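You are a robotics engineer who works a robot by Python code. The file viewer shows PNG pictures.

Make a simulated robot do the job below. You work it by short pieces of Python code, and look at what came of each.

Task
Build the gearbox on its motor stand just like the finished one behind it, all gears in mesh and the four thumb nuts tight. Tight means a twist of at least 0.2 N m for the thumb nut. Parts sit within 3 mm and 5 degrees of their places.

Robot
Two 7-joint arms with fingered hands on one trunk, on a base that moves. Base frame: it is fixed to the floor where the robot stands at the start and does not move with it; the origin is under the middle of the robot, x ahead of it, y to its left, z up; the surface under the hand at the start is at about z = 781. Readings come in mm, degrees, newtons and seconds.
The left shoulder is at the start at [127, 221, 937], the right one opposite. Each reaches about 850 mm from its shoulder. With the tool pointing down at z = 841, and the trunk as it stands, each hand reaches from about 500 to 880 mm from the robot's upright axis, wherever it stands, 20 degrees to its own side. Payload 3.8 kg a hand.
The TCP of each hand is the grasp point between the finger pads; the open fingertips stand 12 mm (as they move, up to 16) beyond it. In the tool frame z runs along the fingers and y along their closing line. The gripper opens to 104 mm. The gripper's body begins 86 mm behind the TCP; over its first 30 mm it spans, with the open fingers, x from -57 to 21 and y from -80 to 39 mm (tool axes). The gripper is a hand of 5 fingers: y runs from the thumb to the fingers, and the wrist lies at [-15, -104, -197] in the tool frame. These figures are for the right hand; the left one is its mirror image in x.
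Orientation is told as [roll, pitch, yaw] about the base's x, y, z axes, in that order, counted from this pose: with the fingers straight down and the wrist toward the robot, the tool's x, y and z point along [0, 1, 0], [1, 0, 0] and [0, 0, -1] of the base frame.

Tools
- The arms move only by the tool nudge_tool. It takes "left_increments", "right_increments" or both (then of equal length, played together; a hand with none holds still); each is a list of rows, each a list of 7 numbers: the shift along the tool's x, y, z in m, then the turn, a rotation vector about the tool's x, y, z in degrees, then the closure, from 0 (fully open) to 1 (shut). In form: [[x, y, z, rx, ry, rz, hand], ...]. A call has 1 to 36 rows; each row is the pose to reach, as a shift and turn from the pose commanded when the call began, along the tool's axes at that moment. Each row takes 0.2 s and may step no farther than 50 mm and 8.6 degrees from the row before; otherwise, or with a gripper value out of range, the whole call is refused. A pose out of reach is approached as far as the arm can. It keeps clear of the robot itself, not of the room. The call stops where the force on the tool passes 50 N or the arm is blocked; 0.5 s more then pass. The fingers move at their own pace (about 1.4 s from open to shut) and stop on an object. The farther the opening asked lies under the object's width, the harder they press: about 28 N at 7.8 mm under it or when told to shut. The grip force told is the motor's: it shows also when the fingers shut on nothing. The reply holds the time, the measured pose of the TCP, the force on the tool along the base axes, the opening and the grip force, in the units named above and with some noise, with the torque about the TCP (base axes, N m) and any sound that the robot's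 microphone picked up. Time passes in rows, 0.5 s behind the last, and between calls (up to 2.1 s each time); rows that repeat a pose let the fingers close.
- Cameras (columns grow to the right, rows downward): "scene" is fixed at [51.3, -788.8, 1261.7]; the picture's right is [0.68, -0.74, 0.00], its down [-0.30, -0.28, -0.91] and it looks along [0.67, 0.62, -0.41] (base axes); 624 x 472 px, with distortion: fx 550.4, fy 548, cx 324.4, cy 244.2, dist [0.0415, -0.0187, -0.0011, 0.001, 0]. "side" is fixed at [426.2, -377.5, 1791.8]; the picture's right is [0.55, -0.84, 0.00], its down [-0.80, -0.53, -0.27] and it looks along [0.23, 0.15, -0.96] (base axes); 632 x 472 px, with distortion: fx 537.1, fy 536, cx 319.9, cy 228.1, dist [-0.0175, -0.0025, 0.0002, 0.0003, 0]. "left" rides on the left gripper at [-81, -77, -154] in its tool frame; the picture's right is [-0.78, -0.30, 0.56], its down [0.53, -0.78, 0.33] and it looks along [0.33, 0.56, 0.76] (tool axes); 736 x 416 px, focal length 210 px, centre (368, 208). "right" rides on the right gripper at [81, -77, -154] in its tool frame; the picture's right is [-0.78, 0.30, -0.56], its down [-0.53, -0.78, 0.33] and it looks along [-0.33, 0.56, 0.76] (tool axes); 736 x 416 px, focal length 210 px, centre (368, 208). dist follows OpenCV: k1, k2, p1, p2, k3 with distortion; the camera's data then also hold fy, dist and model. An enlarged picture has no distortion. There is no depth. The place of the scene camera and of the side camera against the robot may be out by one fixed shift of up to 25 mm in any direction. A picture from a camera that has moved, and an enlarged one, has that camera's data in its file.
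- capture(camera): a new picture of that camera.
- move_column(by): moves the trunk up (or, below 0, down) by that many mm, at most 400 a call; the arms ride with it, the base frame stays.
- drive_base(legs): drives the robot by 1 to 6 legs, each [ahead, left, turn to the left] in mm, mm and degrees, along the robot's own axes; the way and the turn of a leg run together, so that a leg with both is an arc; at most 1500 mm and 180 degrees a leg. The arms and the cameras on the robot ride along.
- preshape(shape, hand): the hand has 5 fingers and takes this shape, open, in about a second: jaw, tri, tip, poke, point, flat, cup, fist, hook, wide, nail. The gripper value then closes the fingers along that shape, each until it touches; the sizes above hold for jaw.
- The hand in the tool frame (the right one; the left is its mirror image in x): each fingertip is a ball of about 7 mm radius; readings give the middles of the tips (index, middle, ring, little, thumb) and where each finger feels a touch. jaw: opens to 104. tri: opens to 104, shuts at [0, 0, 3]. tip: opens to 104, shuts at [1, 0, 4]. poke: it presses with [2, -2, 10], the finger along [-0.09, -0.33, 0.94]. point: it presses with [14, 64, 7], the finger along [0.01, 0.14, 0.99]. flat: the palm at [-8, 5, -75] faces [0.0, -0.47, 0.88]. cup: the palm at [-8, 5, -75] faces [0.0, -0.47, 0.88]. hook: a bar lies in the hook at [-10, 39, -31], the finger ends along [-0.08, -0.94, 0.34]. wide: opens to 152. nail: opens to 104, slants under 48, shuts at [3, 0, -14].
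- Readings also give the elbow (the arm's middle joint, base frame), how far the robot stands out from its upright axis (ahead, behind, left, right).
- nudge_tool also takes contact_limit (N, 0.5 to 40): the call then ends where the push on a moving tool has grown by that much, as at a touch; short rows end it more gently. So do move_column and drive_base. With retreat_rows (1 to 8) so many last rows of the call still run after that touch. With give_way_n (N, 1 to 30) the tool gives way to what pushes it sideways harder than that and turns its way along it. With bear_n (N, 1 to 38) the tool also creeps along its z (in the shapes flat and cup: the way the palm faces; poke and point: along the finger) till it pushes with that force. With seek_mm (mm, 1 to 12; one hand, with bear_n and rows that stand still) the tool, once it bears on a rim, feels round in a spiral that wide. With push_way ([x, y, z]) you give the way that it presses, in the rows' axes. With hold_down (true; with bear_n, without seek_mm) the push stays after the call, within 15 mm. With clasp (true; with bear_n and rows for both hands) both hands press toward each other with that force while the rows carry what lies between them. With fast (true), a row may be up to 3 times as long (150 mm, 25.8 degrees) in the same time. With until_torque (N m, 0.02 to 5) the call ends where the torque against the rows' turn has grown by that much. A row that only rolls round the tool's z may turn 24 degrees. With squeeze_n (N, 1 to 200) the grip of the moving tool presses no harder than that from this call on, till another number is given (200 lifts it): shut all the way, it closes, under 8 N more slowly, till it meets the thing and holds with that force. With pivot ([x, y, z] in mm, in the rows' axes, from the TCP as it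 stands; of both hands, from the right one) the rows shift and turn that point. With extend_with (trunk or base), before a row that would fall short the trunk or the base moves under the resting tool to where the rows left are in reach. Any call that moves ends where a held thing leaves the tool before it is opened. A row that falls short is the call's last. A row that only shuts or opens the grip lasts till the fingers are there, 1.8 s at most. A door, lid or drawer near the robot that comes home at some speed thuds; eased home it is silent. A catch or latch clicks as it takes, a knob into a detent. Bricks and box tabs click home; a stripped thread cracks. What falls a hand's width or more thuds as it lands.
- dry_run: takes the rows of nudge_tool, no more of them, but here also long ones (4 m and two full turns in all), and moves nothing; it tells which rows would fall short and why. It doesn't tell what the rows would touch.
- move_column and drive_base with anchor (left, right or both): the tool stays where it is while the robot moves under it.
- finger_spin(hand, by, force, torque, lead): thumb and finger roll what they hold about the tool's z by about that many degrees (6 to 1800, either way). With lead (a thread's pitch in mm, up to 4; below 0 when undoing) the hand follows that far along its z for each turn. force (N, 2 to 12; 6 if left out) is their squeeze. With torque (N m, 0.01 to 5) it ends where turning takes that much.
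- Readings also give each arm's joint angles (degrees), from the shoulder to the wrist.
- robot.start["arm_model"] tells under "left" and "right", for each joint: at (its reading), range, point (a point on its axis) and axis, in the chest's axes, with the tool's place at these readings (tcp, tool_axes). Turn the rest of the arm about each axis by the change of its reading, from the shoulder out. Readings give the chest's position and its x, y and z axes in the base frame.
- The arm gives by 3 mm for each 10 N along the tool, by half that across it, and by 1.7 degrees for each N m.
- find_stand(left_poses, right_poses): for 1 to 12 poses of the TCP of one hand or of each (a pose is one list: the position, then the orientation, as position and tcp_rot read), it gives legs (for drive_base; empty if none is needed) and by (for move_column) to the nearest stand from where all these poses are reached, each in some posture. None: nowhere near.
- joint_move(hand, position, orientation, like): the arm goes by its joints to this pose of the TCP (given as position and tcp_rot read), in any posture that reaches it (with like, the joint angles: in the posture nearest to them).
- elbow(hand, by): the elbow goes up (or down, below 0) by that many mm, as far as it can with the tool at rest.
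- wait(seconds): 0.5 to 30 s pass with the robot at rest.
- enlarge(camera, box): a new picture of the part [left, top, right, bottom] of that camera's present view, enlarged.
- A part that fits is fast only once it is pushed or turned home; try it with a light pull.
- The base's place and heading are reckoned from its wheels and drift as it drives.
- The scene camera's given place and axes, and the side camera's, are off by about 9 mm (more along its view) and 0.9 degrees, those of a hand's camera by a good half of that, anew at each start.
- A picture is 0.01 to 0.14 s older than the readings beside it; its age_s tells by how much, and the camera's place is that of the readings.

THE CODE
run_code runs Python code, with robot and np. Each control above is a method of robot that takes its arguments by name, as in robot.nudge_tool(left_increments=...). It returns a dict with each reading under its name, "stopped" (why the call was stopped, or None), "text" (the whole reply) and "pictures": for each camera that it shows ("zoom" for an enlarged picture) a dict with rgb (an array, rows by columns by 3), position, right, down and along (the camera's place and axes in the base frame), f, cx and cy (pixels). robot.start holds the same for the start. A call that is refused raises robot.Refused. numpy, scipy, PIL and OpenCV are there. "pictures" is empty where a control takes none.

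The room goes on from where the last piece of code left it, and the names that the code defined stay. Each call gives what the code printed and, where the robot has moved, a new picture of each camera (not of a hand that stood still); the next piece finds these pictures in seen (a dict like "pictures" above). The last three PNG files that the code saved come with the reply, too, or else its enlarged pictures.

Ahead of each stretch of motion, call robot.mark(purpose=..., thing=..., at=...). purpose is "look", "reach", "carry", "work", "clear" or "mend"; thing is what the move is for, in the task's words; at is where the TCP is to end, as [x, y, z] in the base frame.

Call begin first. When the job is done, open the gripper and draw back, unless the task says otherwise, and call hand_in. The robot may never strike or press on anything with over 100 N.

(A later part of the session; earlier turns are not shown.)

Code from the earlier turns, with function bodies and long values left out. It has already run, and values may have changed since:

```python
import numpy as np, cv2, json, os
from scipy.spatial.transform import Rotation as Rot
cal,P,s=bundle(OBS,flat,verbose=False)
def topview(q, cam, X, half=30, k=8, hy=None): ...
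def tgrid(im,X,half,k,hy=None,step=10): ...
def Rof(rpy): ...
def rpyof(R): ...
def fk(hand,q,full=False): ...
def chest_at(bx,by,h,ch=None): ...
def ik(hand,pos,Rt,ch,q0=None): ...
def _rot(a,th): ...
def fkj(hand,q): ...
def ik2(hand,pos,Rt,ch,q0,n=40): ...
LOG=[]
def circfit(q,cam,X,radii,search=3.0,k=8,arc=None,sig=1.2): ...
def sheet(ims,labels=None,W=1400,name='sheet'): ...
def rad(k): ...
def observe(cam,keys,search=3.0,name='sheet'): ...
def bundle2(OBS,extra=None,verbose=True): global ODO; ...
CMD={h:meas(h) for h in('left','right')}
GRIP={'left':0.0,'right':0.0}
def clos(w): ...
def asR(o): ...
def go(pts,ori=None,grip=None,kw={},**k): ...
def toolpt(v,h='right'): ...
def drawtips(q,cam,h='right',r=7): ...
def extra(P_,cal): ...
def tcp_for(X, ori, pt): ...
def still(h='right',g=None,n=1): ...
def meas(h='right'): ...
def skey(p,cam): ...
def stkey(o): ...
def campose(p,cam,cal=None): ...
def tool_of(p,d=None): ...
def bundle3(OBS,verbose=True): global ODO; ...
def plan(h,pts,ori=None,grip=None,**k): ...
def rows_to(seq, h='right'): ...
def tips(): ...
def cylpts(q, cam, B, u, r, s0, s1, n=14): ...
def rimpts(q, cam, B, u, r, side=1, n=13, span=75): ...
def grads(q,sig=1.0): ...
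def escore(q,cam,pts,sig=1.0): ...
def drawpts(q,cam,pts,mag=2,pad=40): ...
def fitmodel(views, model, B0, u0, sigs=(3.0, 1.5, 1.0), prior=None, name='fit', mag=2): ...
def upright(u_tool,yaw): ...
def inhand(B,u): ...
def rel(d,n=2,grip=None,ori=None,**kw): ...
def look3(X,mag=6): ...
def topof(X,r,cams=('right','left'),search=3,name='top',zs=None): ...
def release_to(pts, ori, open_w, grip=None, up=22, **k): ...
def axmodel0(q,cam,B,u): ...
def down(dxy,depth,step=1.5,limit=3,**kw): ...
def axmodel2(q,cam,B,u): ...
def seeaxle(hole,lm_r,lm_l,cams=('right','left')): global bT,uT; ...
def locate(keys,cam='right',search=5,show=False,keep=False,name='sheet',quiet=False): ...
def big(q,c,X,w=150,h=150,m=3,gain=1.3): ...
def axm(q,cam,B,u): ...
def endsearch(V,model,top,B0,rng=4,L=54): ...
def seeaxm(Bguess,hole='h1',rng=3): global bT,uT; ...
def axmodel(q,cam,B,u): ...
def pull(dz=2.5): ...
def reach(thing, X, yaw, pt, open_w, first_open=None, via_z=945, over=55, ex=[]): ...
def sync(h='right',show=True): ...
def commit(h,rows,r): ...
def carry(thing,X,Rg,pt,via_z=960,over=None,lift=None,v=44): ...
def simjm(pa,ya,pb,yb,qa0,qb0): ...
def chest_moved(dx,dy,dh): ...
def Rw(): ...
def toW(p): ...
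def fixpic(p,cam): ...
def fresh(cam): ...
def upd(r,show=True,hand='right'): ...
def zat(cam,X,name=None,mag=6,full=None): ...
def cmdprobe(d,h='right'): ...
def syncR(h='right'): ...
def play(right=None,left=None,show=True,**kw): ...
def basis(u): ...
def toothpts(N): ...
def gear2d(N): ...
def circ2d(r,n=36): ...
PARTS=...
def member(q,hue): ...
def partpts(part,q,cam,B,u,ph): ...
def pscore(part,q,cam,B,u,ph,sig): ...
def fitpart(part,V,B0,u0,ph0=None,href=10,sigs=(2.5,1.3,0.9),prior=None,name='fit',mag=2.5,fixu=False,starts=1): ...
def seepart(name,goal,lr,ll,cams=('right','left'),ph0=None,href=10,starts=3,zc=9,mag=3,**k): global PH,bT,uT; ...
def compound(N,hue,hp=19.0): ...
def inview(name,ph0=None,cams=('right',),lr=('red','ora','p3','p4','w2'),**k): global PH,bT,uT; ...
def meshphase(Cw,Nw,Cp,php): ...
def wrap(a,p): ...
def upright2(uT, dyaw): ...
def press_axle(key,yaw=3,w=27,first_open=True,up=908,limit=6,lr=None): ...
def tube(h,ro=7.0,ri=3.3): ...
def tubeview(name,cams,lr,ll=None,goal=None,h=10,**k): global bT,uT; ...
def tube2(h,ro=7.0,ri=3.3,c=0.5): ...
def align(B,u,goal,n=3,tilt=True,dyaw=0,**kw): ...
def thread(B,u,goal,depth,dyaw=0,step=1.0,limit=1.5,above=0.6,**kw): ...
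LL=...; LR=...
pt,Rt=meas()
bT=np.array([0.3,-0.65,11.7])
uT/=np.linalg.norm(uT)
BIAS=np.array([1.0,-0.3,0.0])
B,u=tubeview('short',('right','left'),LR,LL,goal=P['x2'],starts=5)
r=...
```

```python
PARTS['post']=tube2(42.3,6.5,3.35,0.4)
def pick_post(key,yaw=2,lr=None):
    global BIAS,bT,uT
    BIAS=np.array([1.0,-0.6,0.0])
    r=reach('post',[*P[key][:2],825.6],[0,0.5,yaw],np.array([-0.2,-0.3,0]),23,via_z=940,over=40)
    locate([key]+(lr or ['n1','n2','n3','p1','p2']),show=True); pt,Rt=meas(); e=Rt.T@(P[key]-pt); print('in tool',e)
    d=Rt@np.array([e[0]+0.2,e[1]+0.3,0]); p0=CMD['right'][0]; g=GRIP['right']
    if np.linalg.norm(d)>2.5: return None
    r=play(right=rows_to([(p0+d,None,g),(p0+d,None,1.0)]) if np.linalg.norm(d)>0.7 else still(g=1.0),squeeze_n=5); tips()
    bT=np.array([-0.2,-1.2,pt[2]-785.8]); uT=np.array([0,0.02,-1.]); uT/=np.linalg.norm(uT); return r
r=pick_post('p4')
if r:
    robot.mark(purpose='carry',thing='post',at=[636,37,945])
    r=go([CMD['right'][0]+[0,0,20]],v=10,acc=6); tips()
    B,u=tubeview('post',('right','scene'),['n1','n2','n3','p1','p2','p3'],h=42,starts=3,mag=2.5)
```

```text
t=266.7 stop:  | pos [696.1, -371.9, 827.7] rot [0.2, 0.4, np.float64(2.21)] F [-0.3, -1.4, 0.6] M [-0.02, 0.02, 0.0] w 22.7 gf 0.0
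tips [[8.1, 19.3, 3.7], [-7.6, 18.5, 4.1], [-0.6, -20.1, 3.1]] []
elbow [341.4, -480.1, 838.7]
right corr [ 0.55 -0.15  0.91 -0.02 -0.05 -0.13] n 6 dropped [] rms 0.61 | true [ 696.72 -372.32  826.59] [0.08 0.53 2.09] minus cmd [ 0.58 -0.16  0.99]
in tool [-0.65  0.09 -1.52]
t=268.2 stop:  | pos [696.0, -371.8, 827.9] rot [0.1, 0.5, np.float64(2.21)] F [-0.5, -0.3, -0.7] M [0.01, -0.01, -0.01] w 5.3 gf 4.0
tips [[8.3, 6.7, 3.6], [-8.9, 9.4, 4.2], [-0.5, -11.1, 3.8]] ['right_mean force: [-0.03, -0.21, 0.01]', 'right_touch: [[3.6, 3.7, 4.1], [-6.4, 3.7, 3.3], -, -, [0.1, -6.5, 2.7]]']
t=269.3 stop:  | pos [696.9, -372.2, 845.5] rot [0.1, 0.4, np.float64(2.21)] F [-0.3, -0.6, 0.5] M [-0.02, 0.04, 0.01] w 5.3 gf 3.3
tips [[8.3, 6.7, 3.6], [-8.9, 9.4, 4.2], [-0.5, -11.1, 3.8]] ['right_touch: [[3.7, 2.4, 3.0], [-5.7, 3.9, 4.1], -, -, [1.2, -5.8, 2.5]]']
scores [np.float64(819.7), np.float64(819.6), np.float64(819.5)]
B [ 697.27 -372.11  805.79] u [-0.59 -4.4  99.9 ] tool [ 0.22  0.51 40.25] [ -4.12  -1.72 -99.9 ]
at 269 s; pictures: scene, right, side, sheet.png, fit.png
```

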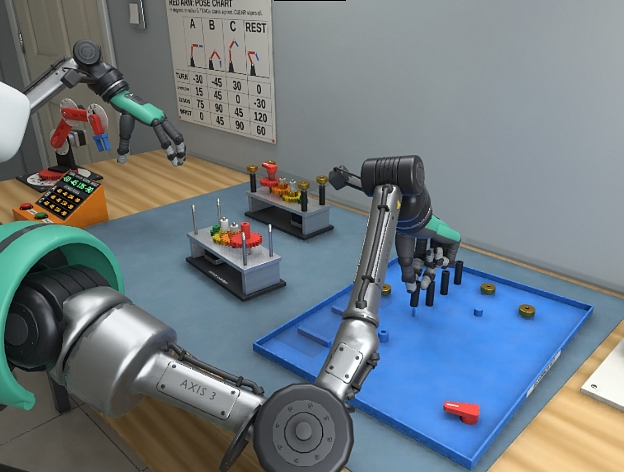

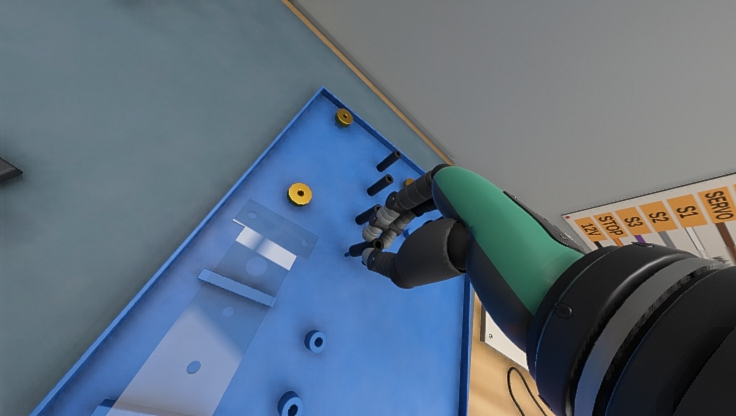

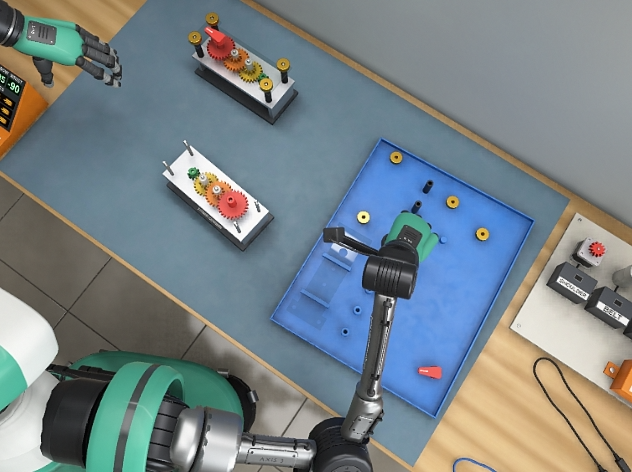

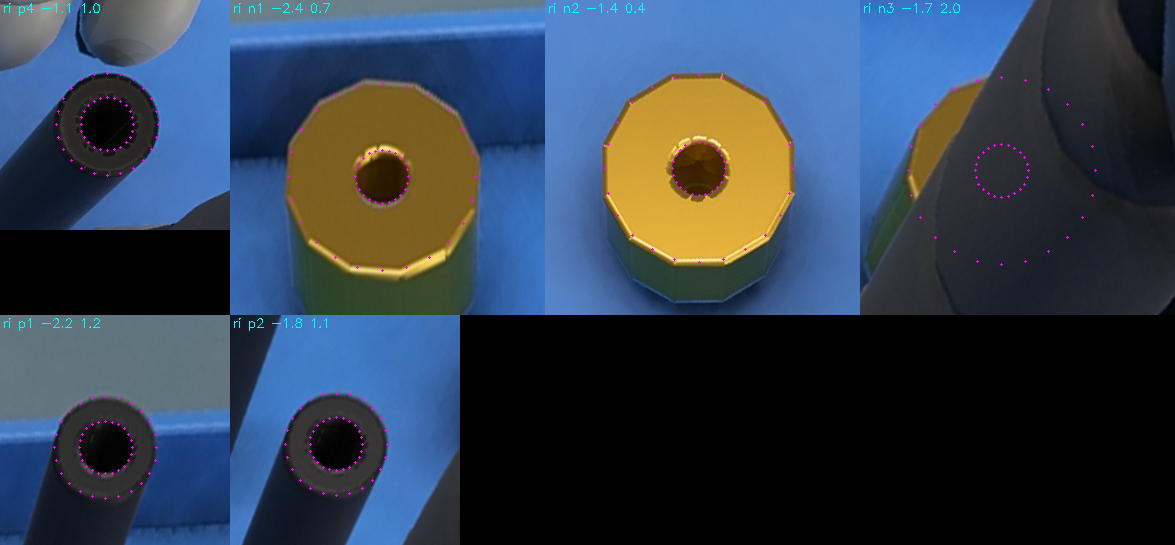

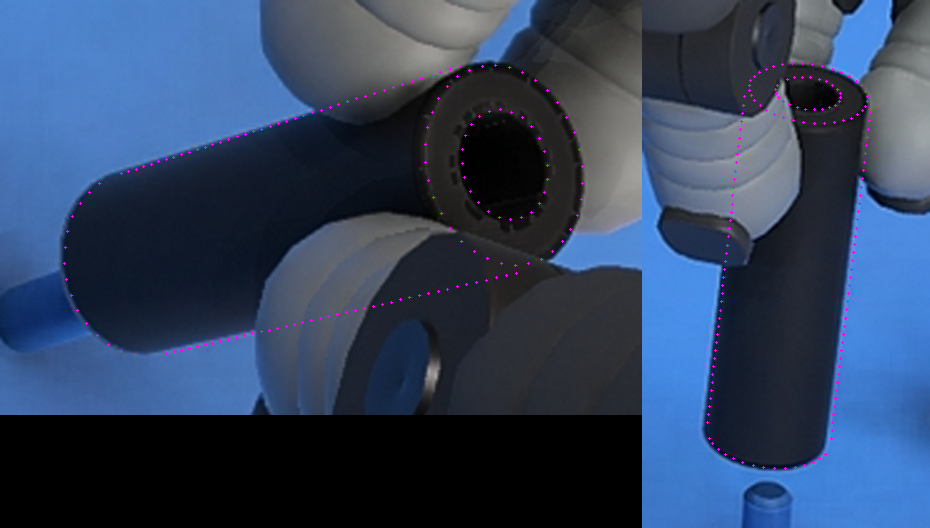

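```python
BIAS=np.array([0.8,0.0,0.1]); uT=np.array([-0.03,-0.005,-1.]); uT/=np.linalg.norm(uT); bT=np.array([0.1,0.1,40.2])
r=carry('post',P['tA']+[0,0,2.5],upright2(uT,0),bT,via_z=968,lift=925,v=42)
print(r['right_joint angles'])
LR=['tB','tD','x1','x2','m_nR1','m_nR2','m_nL2']; LL=['tB','tD','tC','n1','m_nR1','m_nR2']
B,u=tubeview('post',('right','left'),LR,LL,goal=P['tA'],h=42,starts=3,mag=2.5)
```

```text
t=273.2 stop:  | pos [635.5, 38.1, 944.4] rot [-1.4, 0.6, np.float64(1.91)] F [0.7, -1.0, -0.4] M [-0.02, 0.03, 0.0] w 5.9 gf 5.4
tips [[8.5, 6.9, 2.8], [-8.6, 8.6, 3.8], [-0.5, -11.1, 3.8]] ['right_touch: [[5.7, 3.1, 3.1], [-5.7, 3.8, 3.6], -, -, [-0.9, -5.9, 2.8]]']
[-15.9, 142.9, 63.6, 100.4, 92.4, -84.2, 78.5]
right corr [ 0.7  -0.26 -0.23  0.03 -0.    0.03] n 7 dropped [] rms 0.72 | true [636.19  38.16 944.26] [-1.37  0.44  1.9 ] minus cmd [ 0.81  0.2  -0.23]
scores [np.float64(822.6), np.float64(821.9), np.float64(821.8)]
B [0.04 0.86 2.42] u [ 1.54 -2.57 99.96] tool [ 0.51  0.26 39.93] [ -5.     0.69 -99.87]
at 273 s; pictures: scene, right, side, fit.png
```

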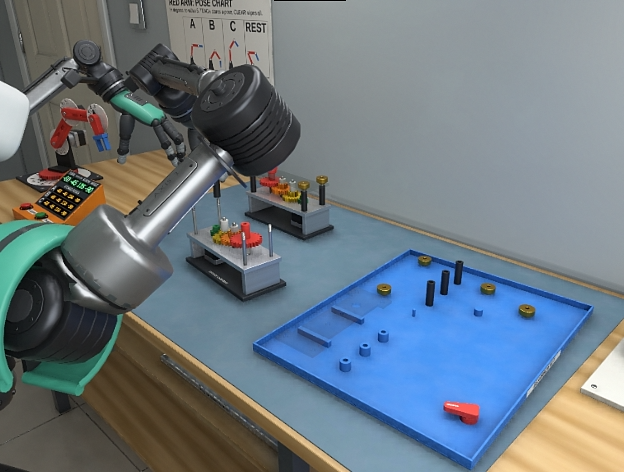

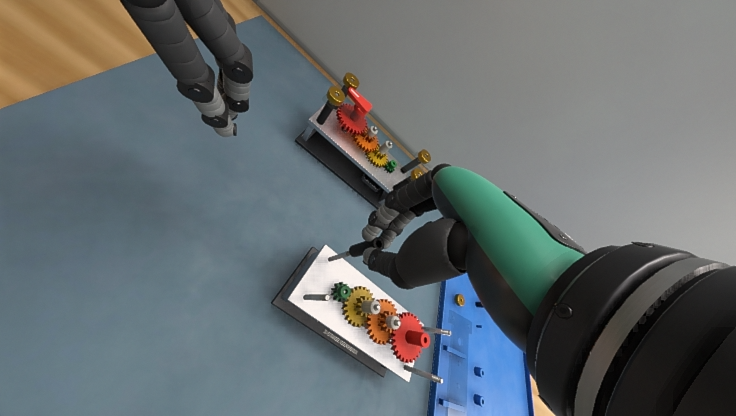

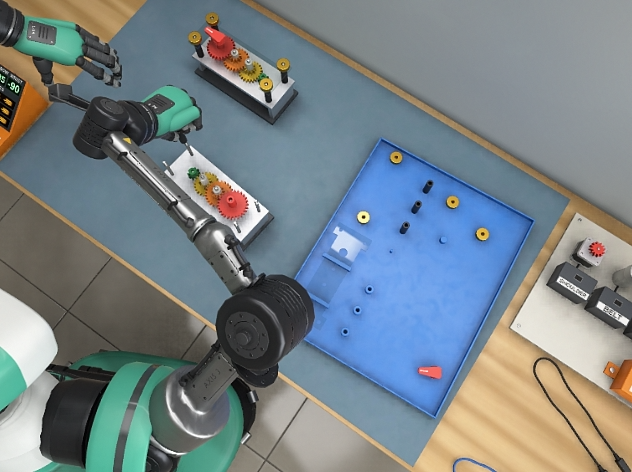

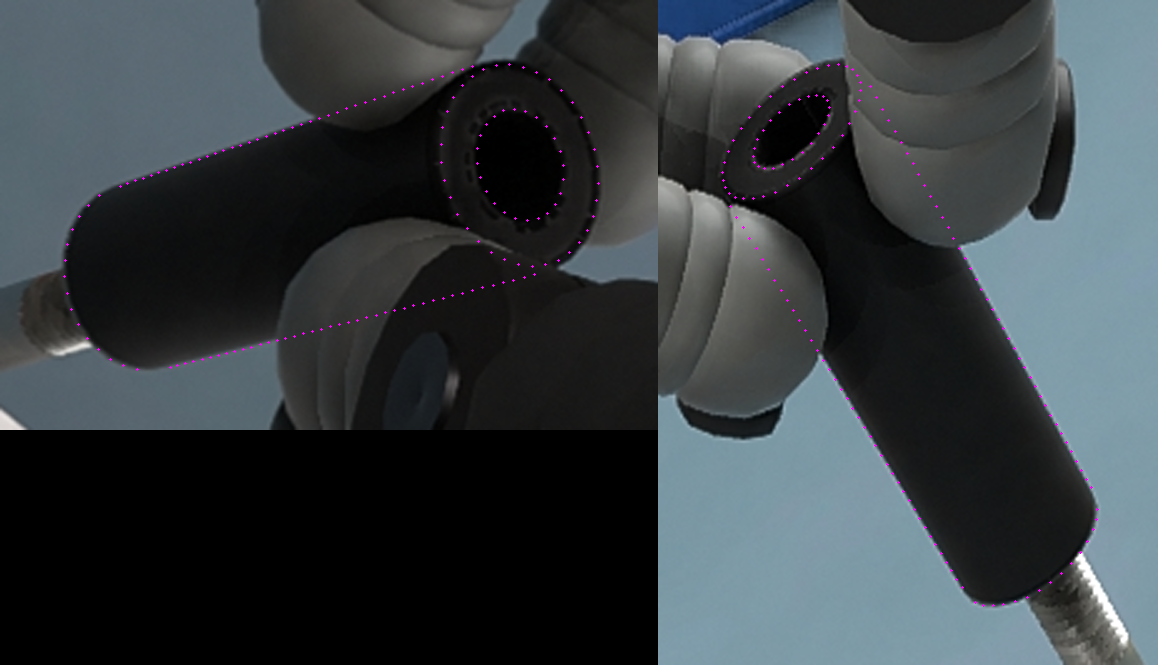

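```python
def thread2(B,u,goal,slow=5.0,depth=32.,limit=2.5,above=0.8,dyaw=0,fstep=4.5):
    pt,Rt=meas(); ax=np.cross(u,[0,0,1.]); s=np.linalg.norm(ax); rv=ax/max(s,1e-9)*np.arcsin(s)+[0,0,np.radians(dyaw)]
    p0,Rc=CMD['right']; seq=[]; g=GRIP['right']; G=np.array(goal,float)+[0,0,min(above,B[2]-goal[2])]
    n=max(2,int(np.ceil(np.linalg.norm(G-B)/1.5)))
    for i in range(n):
        t=(i+1)/n; dR=Rot.from_rotvec(rv*t).as_matrix(); b=B+(G-B)*t
        seq.append((p0+(b-dR@(B-pt))-pt,dR@Rc,g))
    h=G[2]-goal[2]; pe,Re,_=seq[-1]
    zs=list(np.linspace(0,h+slow,int(np.ceil((h+slow)/1.5))+1)[1:])+list(np.linspace(h+slow,h+depth,int(np.ceil((depth-slow)/fstep))+1)[1:])
    seq+=[(pe-[0,0,z],Re,g) for z in zs]
    r=play(right=rows_to(seq),contact_limit=limit); print('went down',p0[2]-CMD['right'][0][2],'of',B[2]-goal[2]+depth); tips(); return r
def drop_post(key):
    r=thread2(B,u,P[key])
    if not r['stopped']:
        robot.mark(purpose='clear',thing='post',at=CMD['right'][0].tolist())
        r=play(right=still(g=clos(23))); tips()
    look3(P[key]-[0,0,25],mag=4); return r
r=drop_post('tA')
```

```text
t=276.0 stop:  | pos [636.2, 38.2, 910.9] rot [-3.3, -0.4, np.float64(2.01)] F [-0.1, -0.1, -0.4] M [-0.02, 0.0, -0.01] w 4.6 gf 5.3
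went down 34.447477602937056 of 34.41865050605679
tips [[9.3, 7.3, 3.8], [-8.6, 8.6, 3.8], [1.3, -11.5, 2.9]] ['right_touch: [[4.7, 3.9, 3.7], [-4.6, 3.0, 4.7], -, -, [0.9, -5.9, 2.7]]']
t=277.6 stop:  | pos [634.4, 39.4, 909.4] rot [-3.3, -0.4, np.float64(2.01)] F [0.2, -0.2, 0.1] M [0.01, -0.01, 0.0] w 23.6 gf 0.2
tips [[8.8, 17.9, 4.4], [-8.6, 19.1, 3.9], [0.1, -20.2, 3.0]] ['right_mean force: [0.06, -0.26, 0.25]']
at 278 s; pictures: scene, right, side, look.png
```

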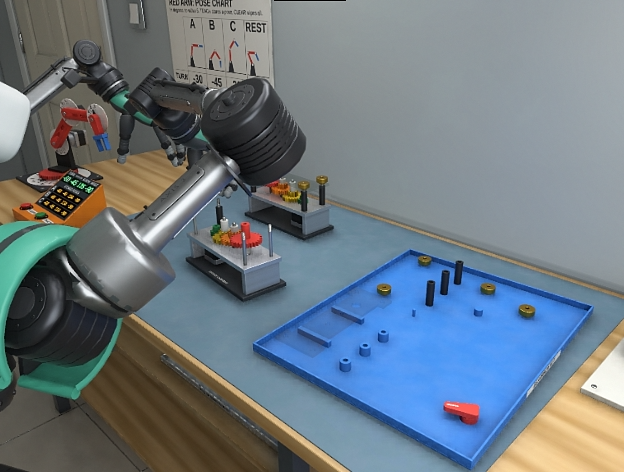

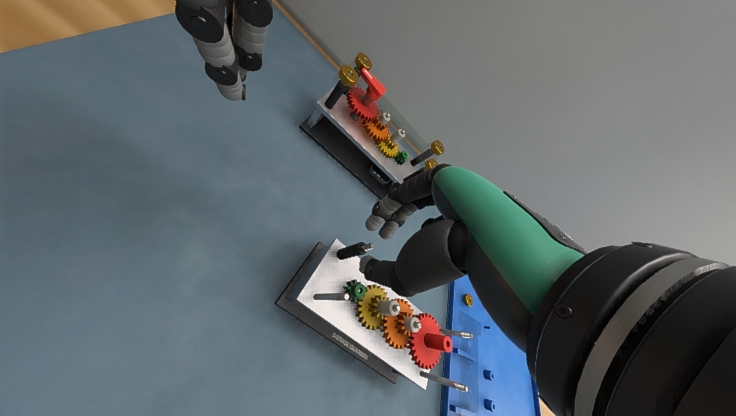

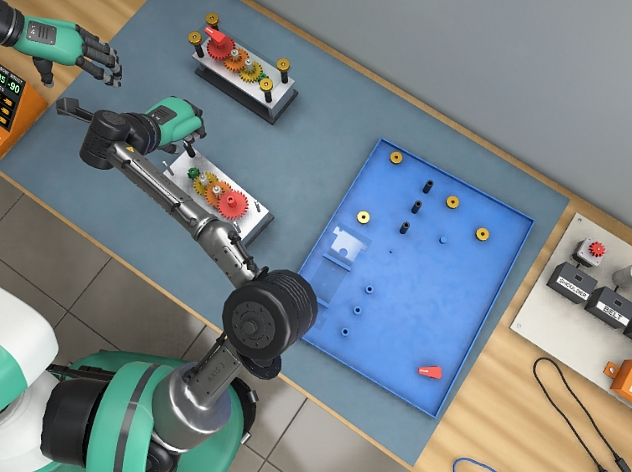

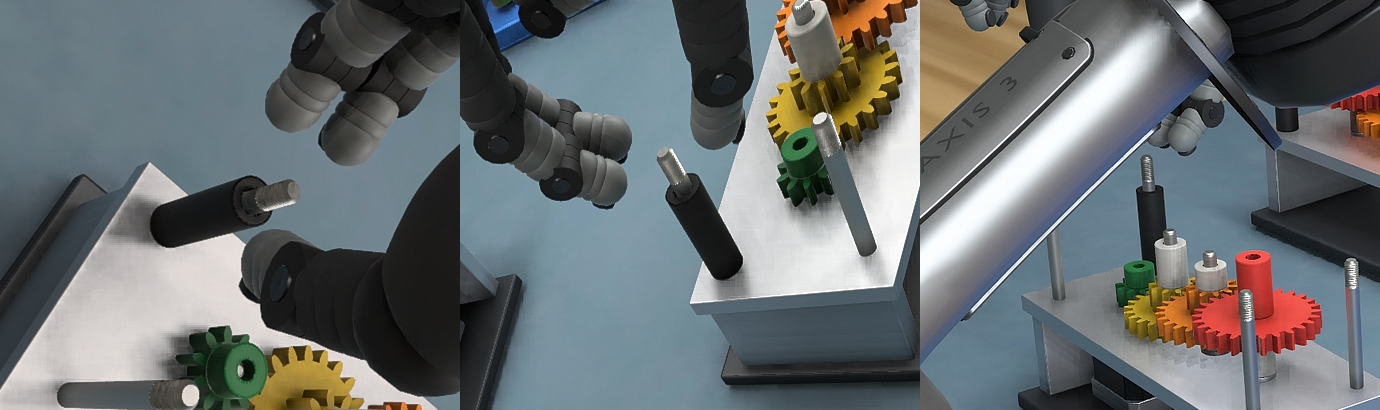

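```python
def post_to(pk,sk,lrp,LRs,LLs,yaw=2):
    global BIAS,B,u,bT,uT
    r=pick_post(pk,yaw,lrp)
    if r is None or 'right_touch' not in LOG[-1]: return None
    BIAS=np.array([0.8,0.1,-0.1]); uT=np.array([-0.035,0.003,-1.]); uT/=np.linalg.norm(uT); bT=np.array([0.3,0.1,bT[2]-0.7])
    r=carry('post',P[sk]+[0,0,3.0],upright2(uT,0),bT,via_z=968,lift=925,v=42)
    if r is None: return None
    print(r['right_joint angles'])
    B,u=tubeview('post',('right','left'),LRs,LLs,goal=P[sk],h=42,starts=4,mag=2.5); return r
r=post_to('p3','tB',['n1','n2','p1','p2'],['tA','tC','tD','x1','x2','m_nR1','m_nR2','m_nL2'],['tA','tD','tC','n1','m_nR1','m_nR2'])
```

```text
t=281.0 stop:  | pos [744.2, -368.4, 825.6] rot [0.2, 0.4, np.float64(1.81)] F [0.5, -1.3, -0.3] M [0.0, -0.01, 0.02] w 23.7 gf 0.0
tips [[8.8, 17.9, 4.4], [-8.6, 19.1, 3.9], [0.1, -20.2, 3.0]] []
elbow [350.0, -487.2, 908.8]
right corr [ 0.03 -0.7  -0.77 -0.02  0.05 -0.06] n 4 dropped ['p2'] rms 0.18 | true [ 744.76 -369.91  825.97] [0.17 0.46 1.77] minus cmd [0.59 0.08 0.37]
in tool [-0.89  0.07 -2.15]
t=282.4 stop:  | pos [745.5, -370.6, 825.5] rot [0.2, 0.5, np.float64(1.81)] F [-0.5, 0.9, 0.4] M [0.01, -0.01, 0.0] w 6.1 gf 3.8
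tips [[9.0, 7.9, 3.6], [-8.3, 8.9, 3.2], [0.7, -11.2, 3.4]] ['right_touch: [[4.1, 5.4, 4.0], [-6.0, 5.2, 4.2], -, -, [0.5, -6.2, 2.2]]']
t=286.4 stop:  | pos [583.0, 44.5, 945.2] rot [-2.0, -0.1, np.float64(1.91)] F [-0.7, 0.4, -0.5] M [-0.01, 0.03, 0.05] w 3.9 gf 4.7
tips [[9.0, 6.8, 4.5], [-9.0, 8.0, 4.2], [0.0, -11.3, 3.5]] ['right_touch: [[5.0, 3.9, 4.2], [-7.1, 3.7, 3.6], -, -, [1.0, -5.0, 3.3]]']
[-14.5, 143.0, 67.9, 108.1, 93.5, -88.8, 85.8]
right corr [ 0.86  0.48 -0.96  0.2  -0.03  0.01] n 5 dropped ['tA', 'x1', 'x2'] rms 0.43 | true [584.36  44.73 944.74] [-1.9  -0.26  1.89] minus cmd [0.72 0.32 0.27]
scores [np.float64(837.2), np.float64(836.4), np.float64(836.3), np.float64(834.1)]
B [-2.   0.5  3.7] u [ 5.3   0.96 99.85] tool [ 0.56 -1.87 39.12] [ -2.52   5.77 -99.8 ]
at 286 s; pictures: scene, right, side, sheet.png, fit.png
```

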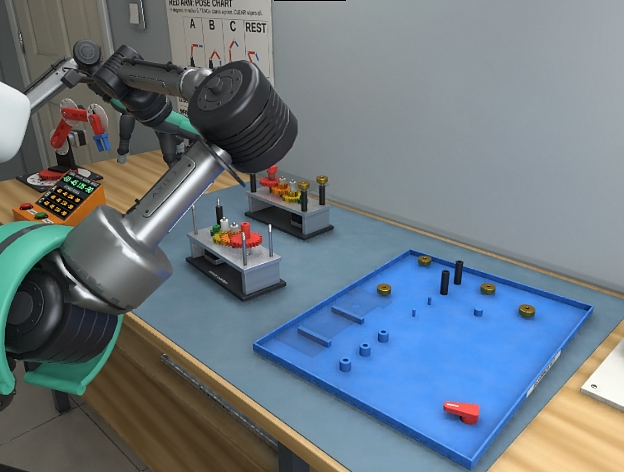

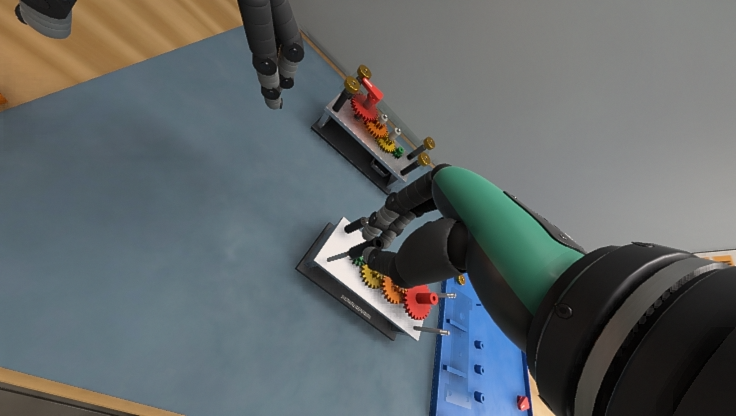

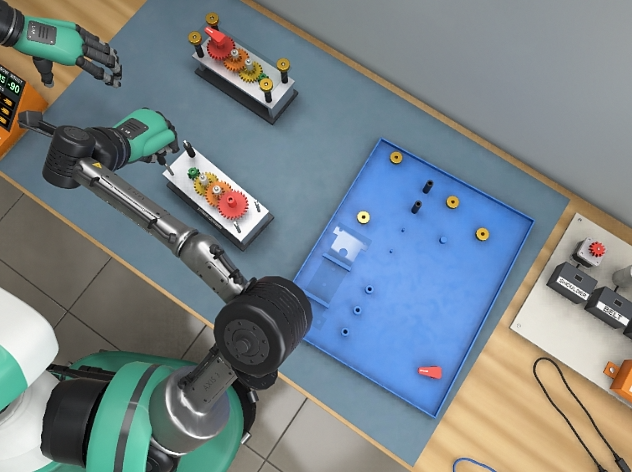

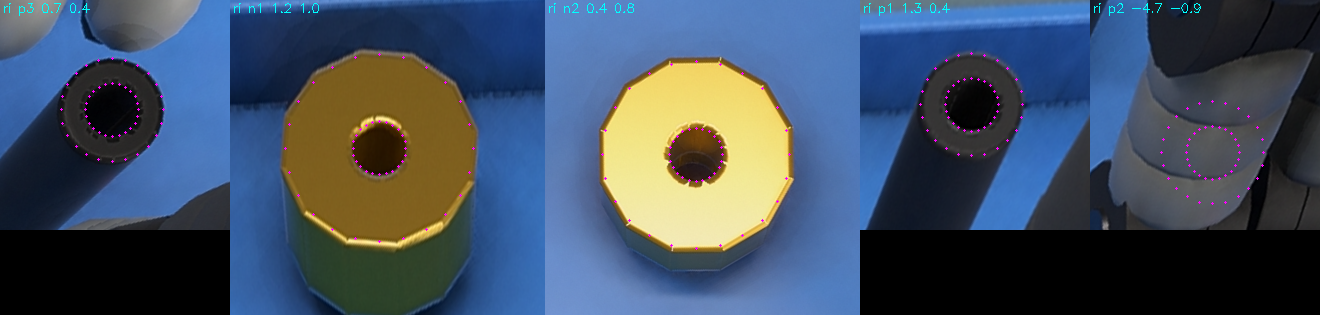

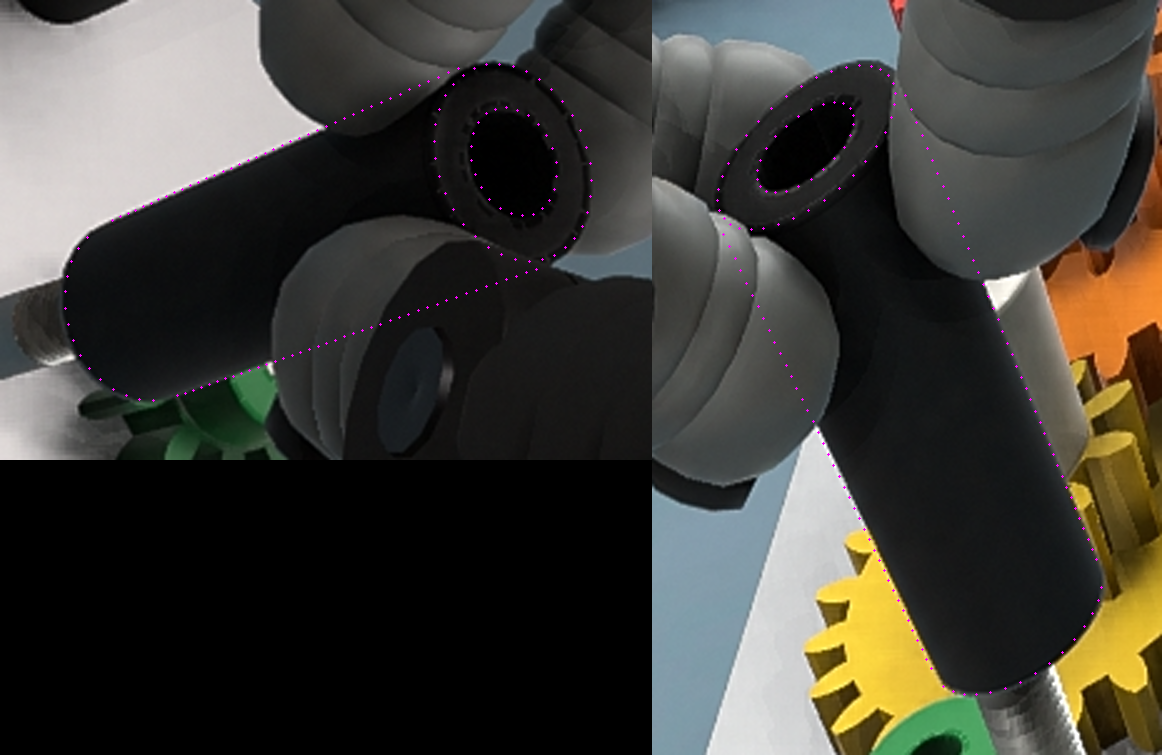

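```python
r=drop_post('tB')
```

```text
t=288.3 stop: stopped in row 7 (right hand): the force on the tool changed by as muc | pos [584.1, 45.2, 940.0] rot [-1.6, -3.2, np.float64(1.91)] F [0.2, -0.1, 1.5] M [-0.01, 0.01, 0.02] w 6.2 gf 4.9
   sync [583.34  43.72 939.92] moved [-0.23  0.18 -0.09]
went down 4.54734310685933 of 35.701663858706866
tips [[9.4, 7.3, 2.7], [-9.0, 8.0, 4.2], [-0.2, -11.3, 2.4]] ['right_touch: [[5.1, 3.1, 3.2], [-6.2, 3.7, 3.7], -, -, [0.7, -4.2, 2.9]]']
at 288 s; pictures: scene, right, side, look.png
```

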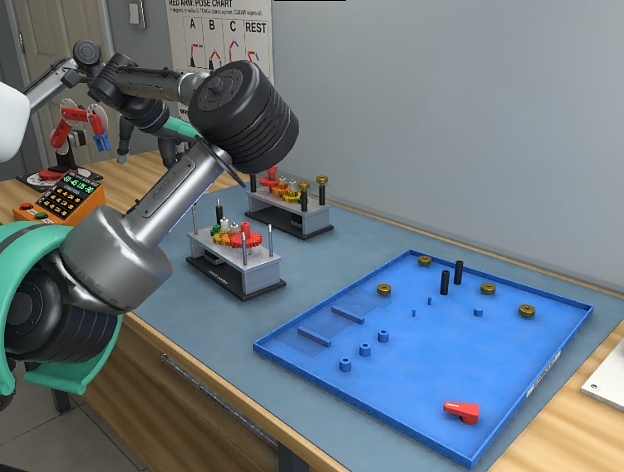

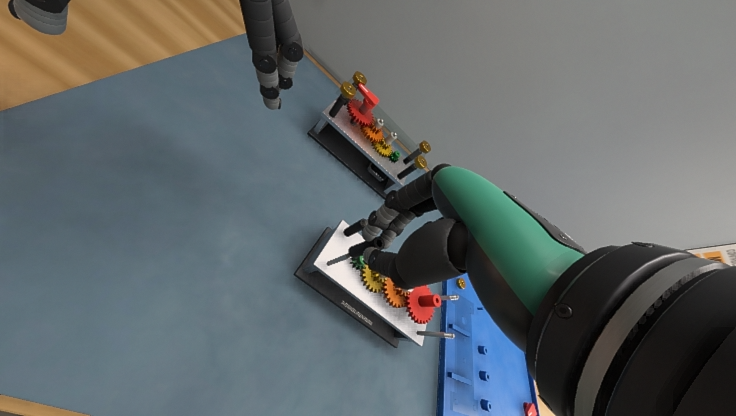

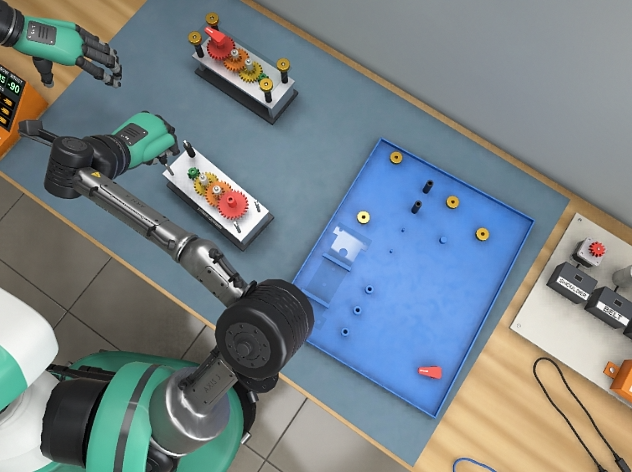

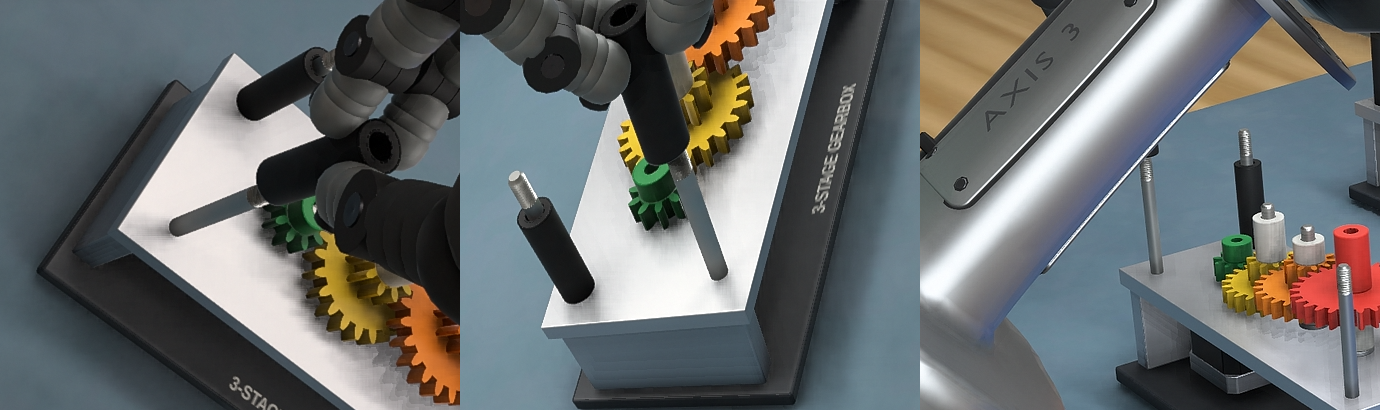

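```python
LRs=['tC','tD','m_nR1','m_nR2','m_nL2']; LLs=['tA','tD','tC','n1','m_nR1','m_nR2']
B,u=tubeview('post',('right','left'),LRs,LLs,goal=P['tB'],h=42,starts=4,mag=2.5)
```

```text
right corr [-0.21  0.04  0.2   0.05 -0.04 -0.07] n 5 dropped [] rms 0.34 | true [584.84  43.91 940.2 ] [-1.37 -3.38  1.92] minus cmd [1.51 0.19 0.28]
scores [np.float64(844.4), np.float64(840.5), np.float64(834.8), np.float64(679.1)]
B [ 1.12  0.93 -0.34] u [-1.73 -3.1  99.94] tool [ 1.36 -1.3  38.6 ] [ -5.43   4.07 -99.77]
at 288 s; pictures: fit.png
```

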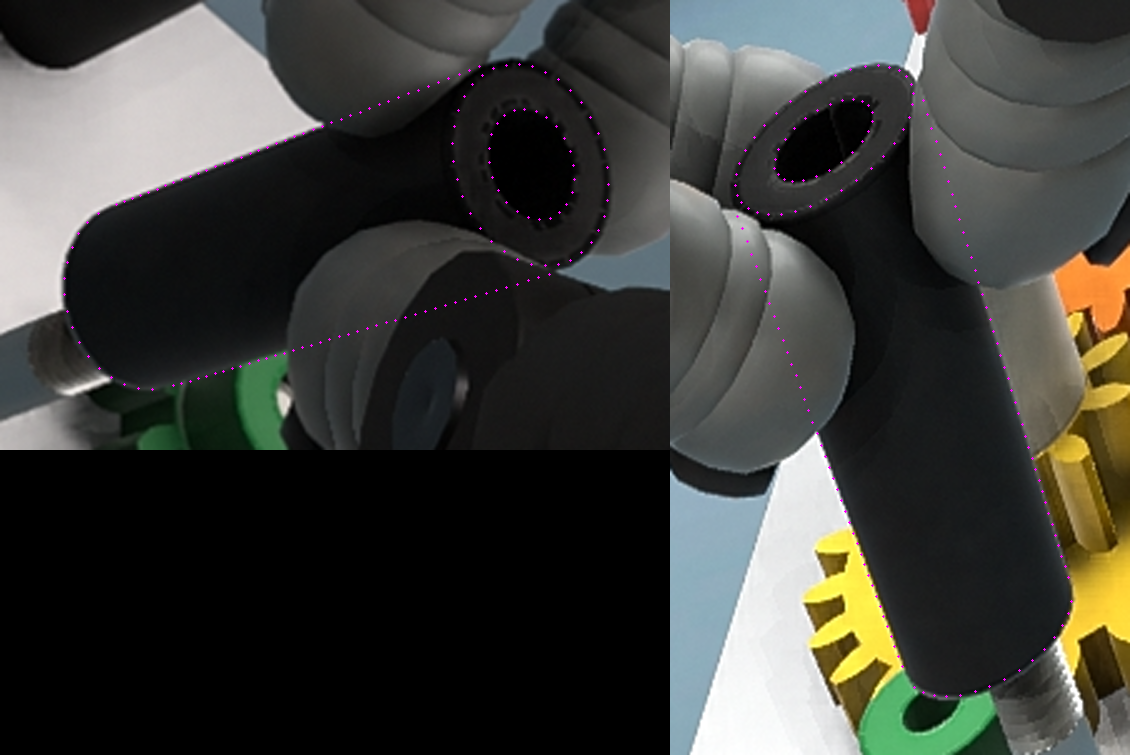

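```python
p0=CMD['right'][0]
r=play(right=rows_to([(p0+[0,0,1.2],None,1.0),(p0+[-0.9,-0.7,1.2],None,1.0)])); tips()
B,u=tubeview('post',('right','left'),LRs,LLs,goal=P['tB'],h=42,starts=3,mag=2.5)
if np.hypot(*(B-P['tB'])[:2])<1.0: r=drop_post('tB')
```

```text
t=289.0 stop:  | pos [583.9, 43.3, 940.1] rot [-1.6, -3.2, np.float64(1.91)] F [0.0, 0.2, 0.4] M [0.02, -0.04, 0.0] w 6.2 gf 5.0
tips [[9.4, 7.3, 2.7], [-9.0, 8.0, 4.2], [-0.2, -11.3, 2.4]] ['right_touch: [[5.1, 2.7, 3.3], [-6.2, 3.8, 4.1], -, -, [0.6, -5.2, 3.5]]']
right corr [ 0.32  0.33 -0.22  0.13 -0.06 -0.02] n 5 dropped [] rms 0.37 | true [584.26  43.28 940.64] [-1.44 -3.35  1.89] minus cmd [ 1.82  0.26 -0.48]
scores [np.float64(843.6), np.float64(841.4), np.float64(837.7)]
B [0.56 1.21 0.12] u [-1.95 -4.8  99.87] tool [ 2.31 -1.22 38.56] [ -7.25   3.74 -99.67]
at 289 s; pictures: scene, side, fit.png
```

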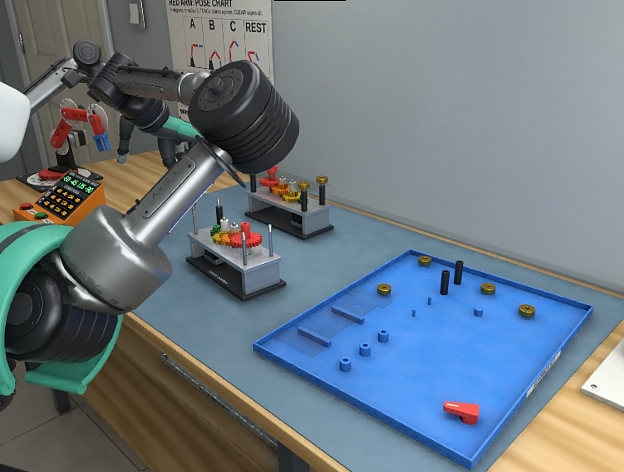

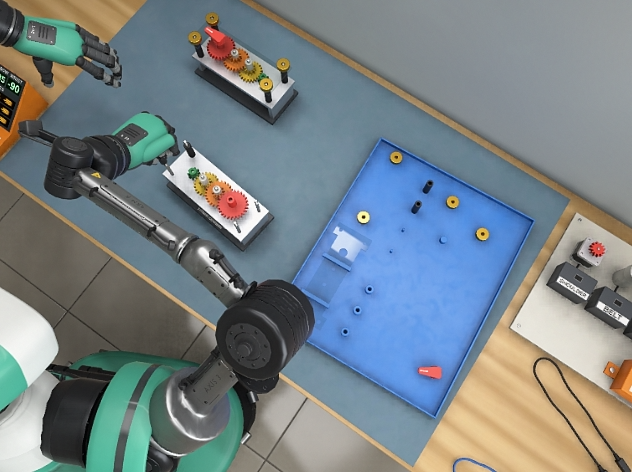

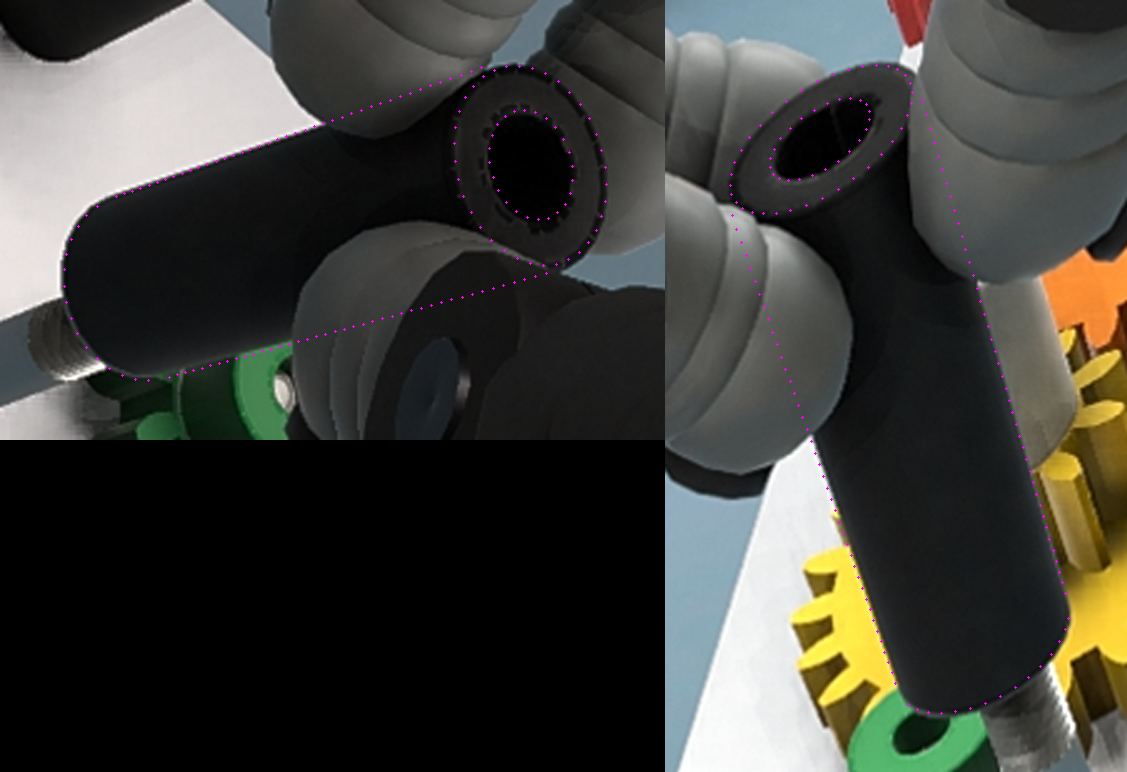

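```python
r=align(B,u,P['tB']+[0,0,1.8],n=3); tips()
B,u=tubeview('post',('right','left'),LRs,LLs,goal=P['tB'],h=42,starts=3,mag=2.5)
if np.hypot(*(B-P['tB'])[:2])<1.2: r=drop_post('tB')
```

```text
t=289.9 stop:  | pos [583.8, 43.5, 942.9] rot [-4.0, -2.0, np.float64(2.01)] F [-0.8, -0.2, -0.1] M [-0.04, 0.0, 0.0] w 2.9 gf 5.1
tips [[9.5, 6.9, 4.5], [-9.5, 7.3, 4.5], [1.0, -11.9, 3.7]] ['right_touch: [[5.1, 2.6, 3.7], [-6.0, 3.2, 3.7], -, -, [0.5, -6.2, 3.1]]']
right corr [ 0.17 -0.32 -0.32  0.06 -0.02 -0.08] n 5 dropped [] rms 0.29 | true [583.91  43.78 942.88] [-3.94 -2.07  1.91] minus cmd [1.28 0.11 0.05]
scores [np.float64(813.0), np.float64(703.1), np.float64(692.9)]
B [-0.34 -2.83  1.69] u [-2.53  7.66 99.67] tool [-0.47 -1.08 39.39] [  0.88   1.33 -99.99]
at 290 s; pictures: scene, right, side, fit.png
```

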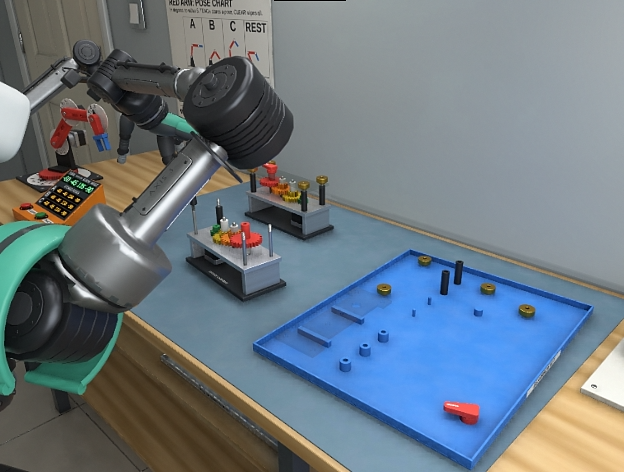

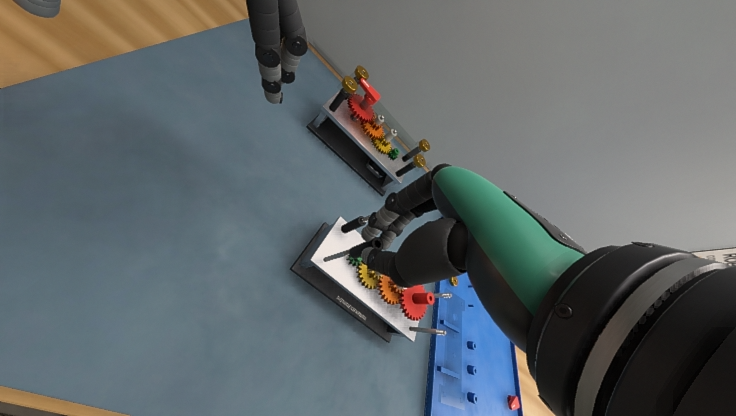

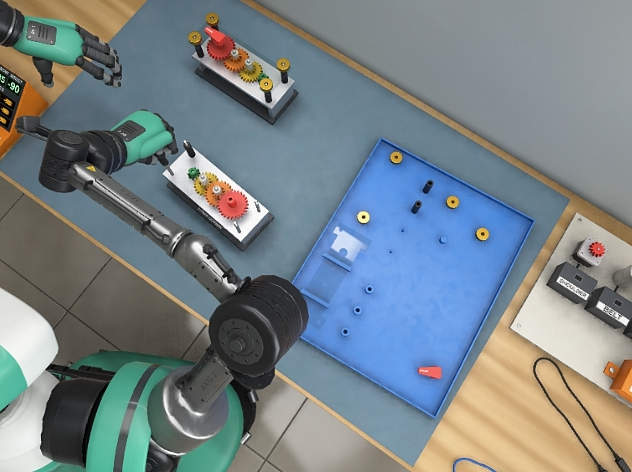

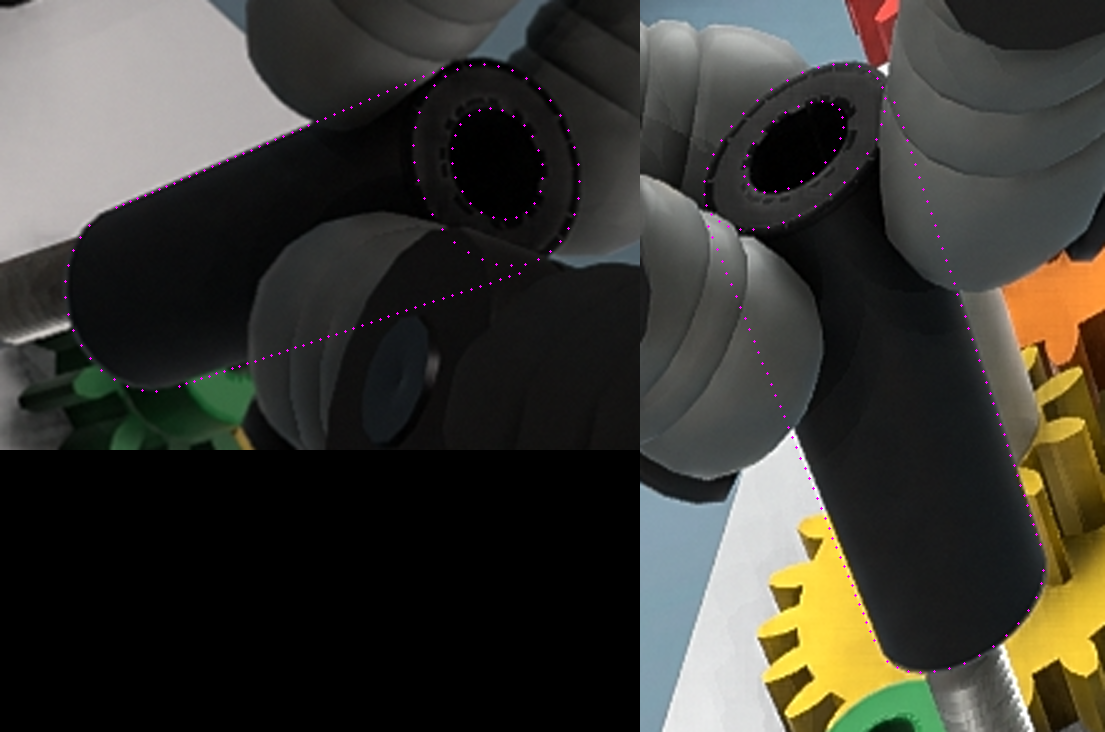

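```python
pt,Rt=meas(); bT=np.array([-0.15,-1.2,39.4]); uT=np.array([-0.002,0.022,-1.]); uT/=np.linalg.norm(uT); B=pt+Rt@bT; u=Rt@uT; print(B-P['tB'],u*100)
r=thread2(B,u,P['tB'],above=1.6)
if not r['stopped']:
    robot.mark(purpose='clear',thing='post',at=CMD['right'][0].tolist())
    r=play(right=still(g=clos(23))); tips(); look3(P['tB']-[0,0,25],mag=4)
else: B,u=tubeview('post',('right','left'),LRs,LLs,goal=P['tB'],h=42,starts=3,mag=2.5)
```

```text
[-0.47 -2.51  1.65] [-1.62  6.62 99.77]
t=292.9 stop:  | pos [583.5, 43.6, 909.6] rot [-0.3, -1.1, np.float64(1.91)] F [-1.1, 0.4, 0.0] M [0.0, 0.01, -0.01] w 3.0 gf 5.1
went down 33.55249081619718 of 33.65460884329309
tips [[9.5, 6.9, 4.5], [-9.6, 7.7, 4.2], [-0.4, -12.4, 3.0]] ['right_touch: [[6.3, 2.5, 4.4], [-6.1, 3.9, 4.0], -, -, [0.7, -5.9, 2.9]]']
t=294.6 stop:  | pos [583.4, 43.9, 909.8] rot [-0.3, -1.1, np.float64(1.81)] F [0.6, 0.1, -0.8] M [-0.01, 0.01, -0.02] w 22.1 gf 0.0
tips [[9.6, 18.7, 4.0], [-8.5, 19.6, 3.8], [0.5, -20.8, 3.8]] ['right_mean force: [0.15, -0.07, 0.02]']
at 295 s; pictures: scene, right, side, look.png
```

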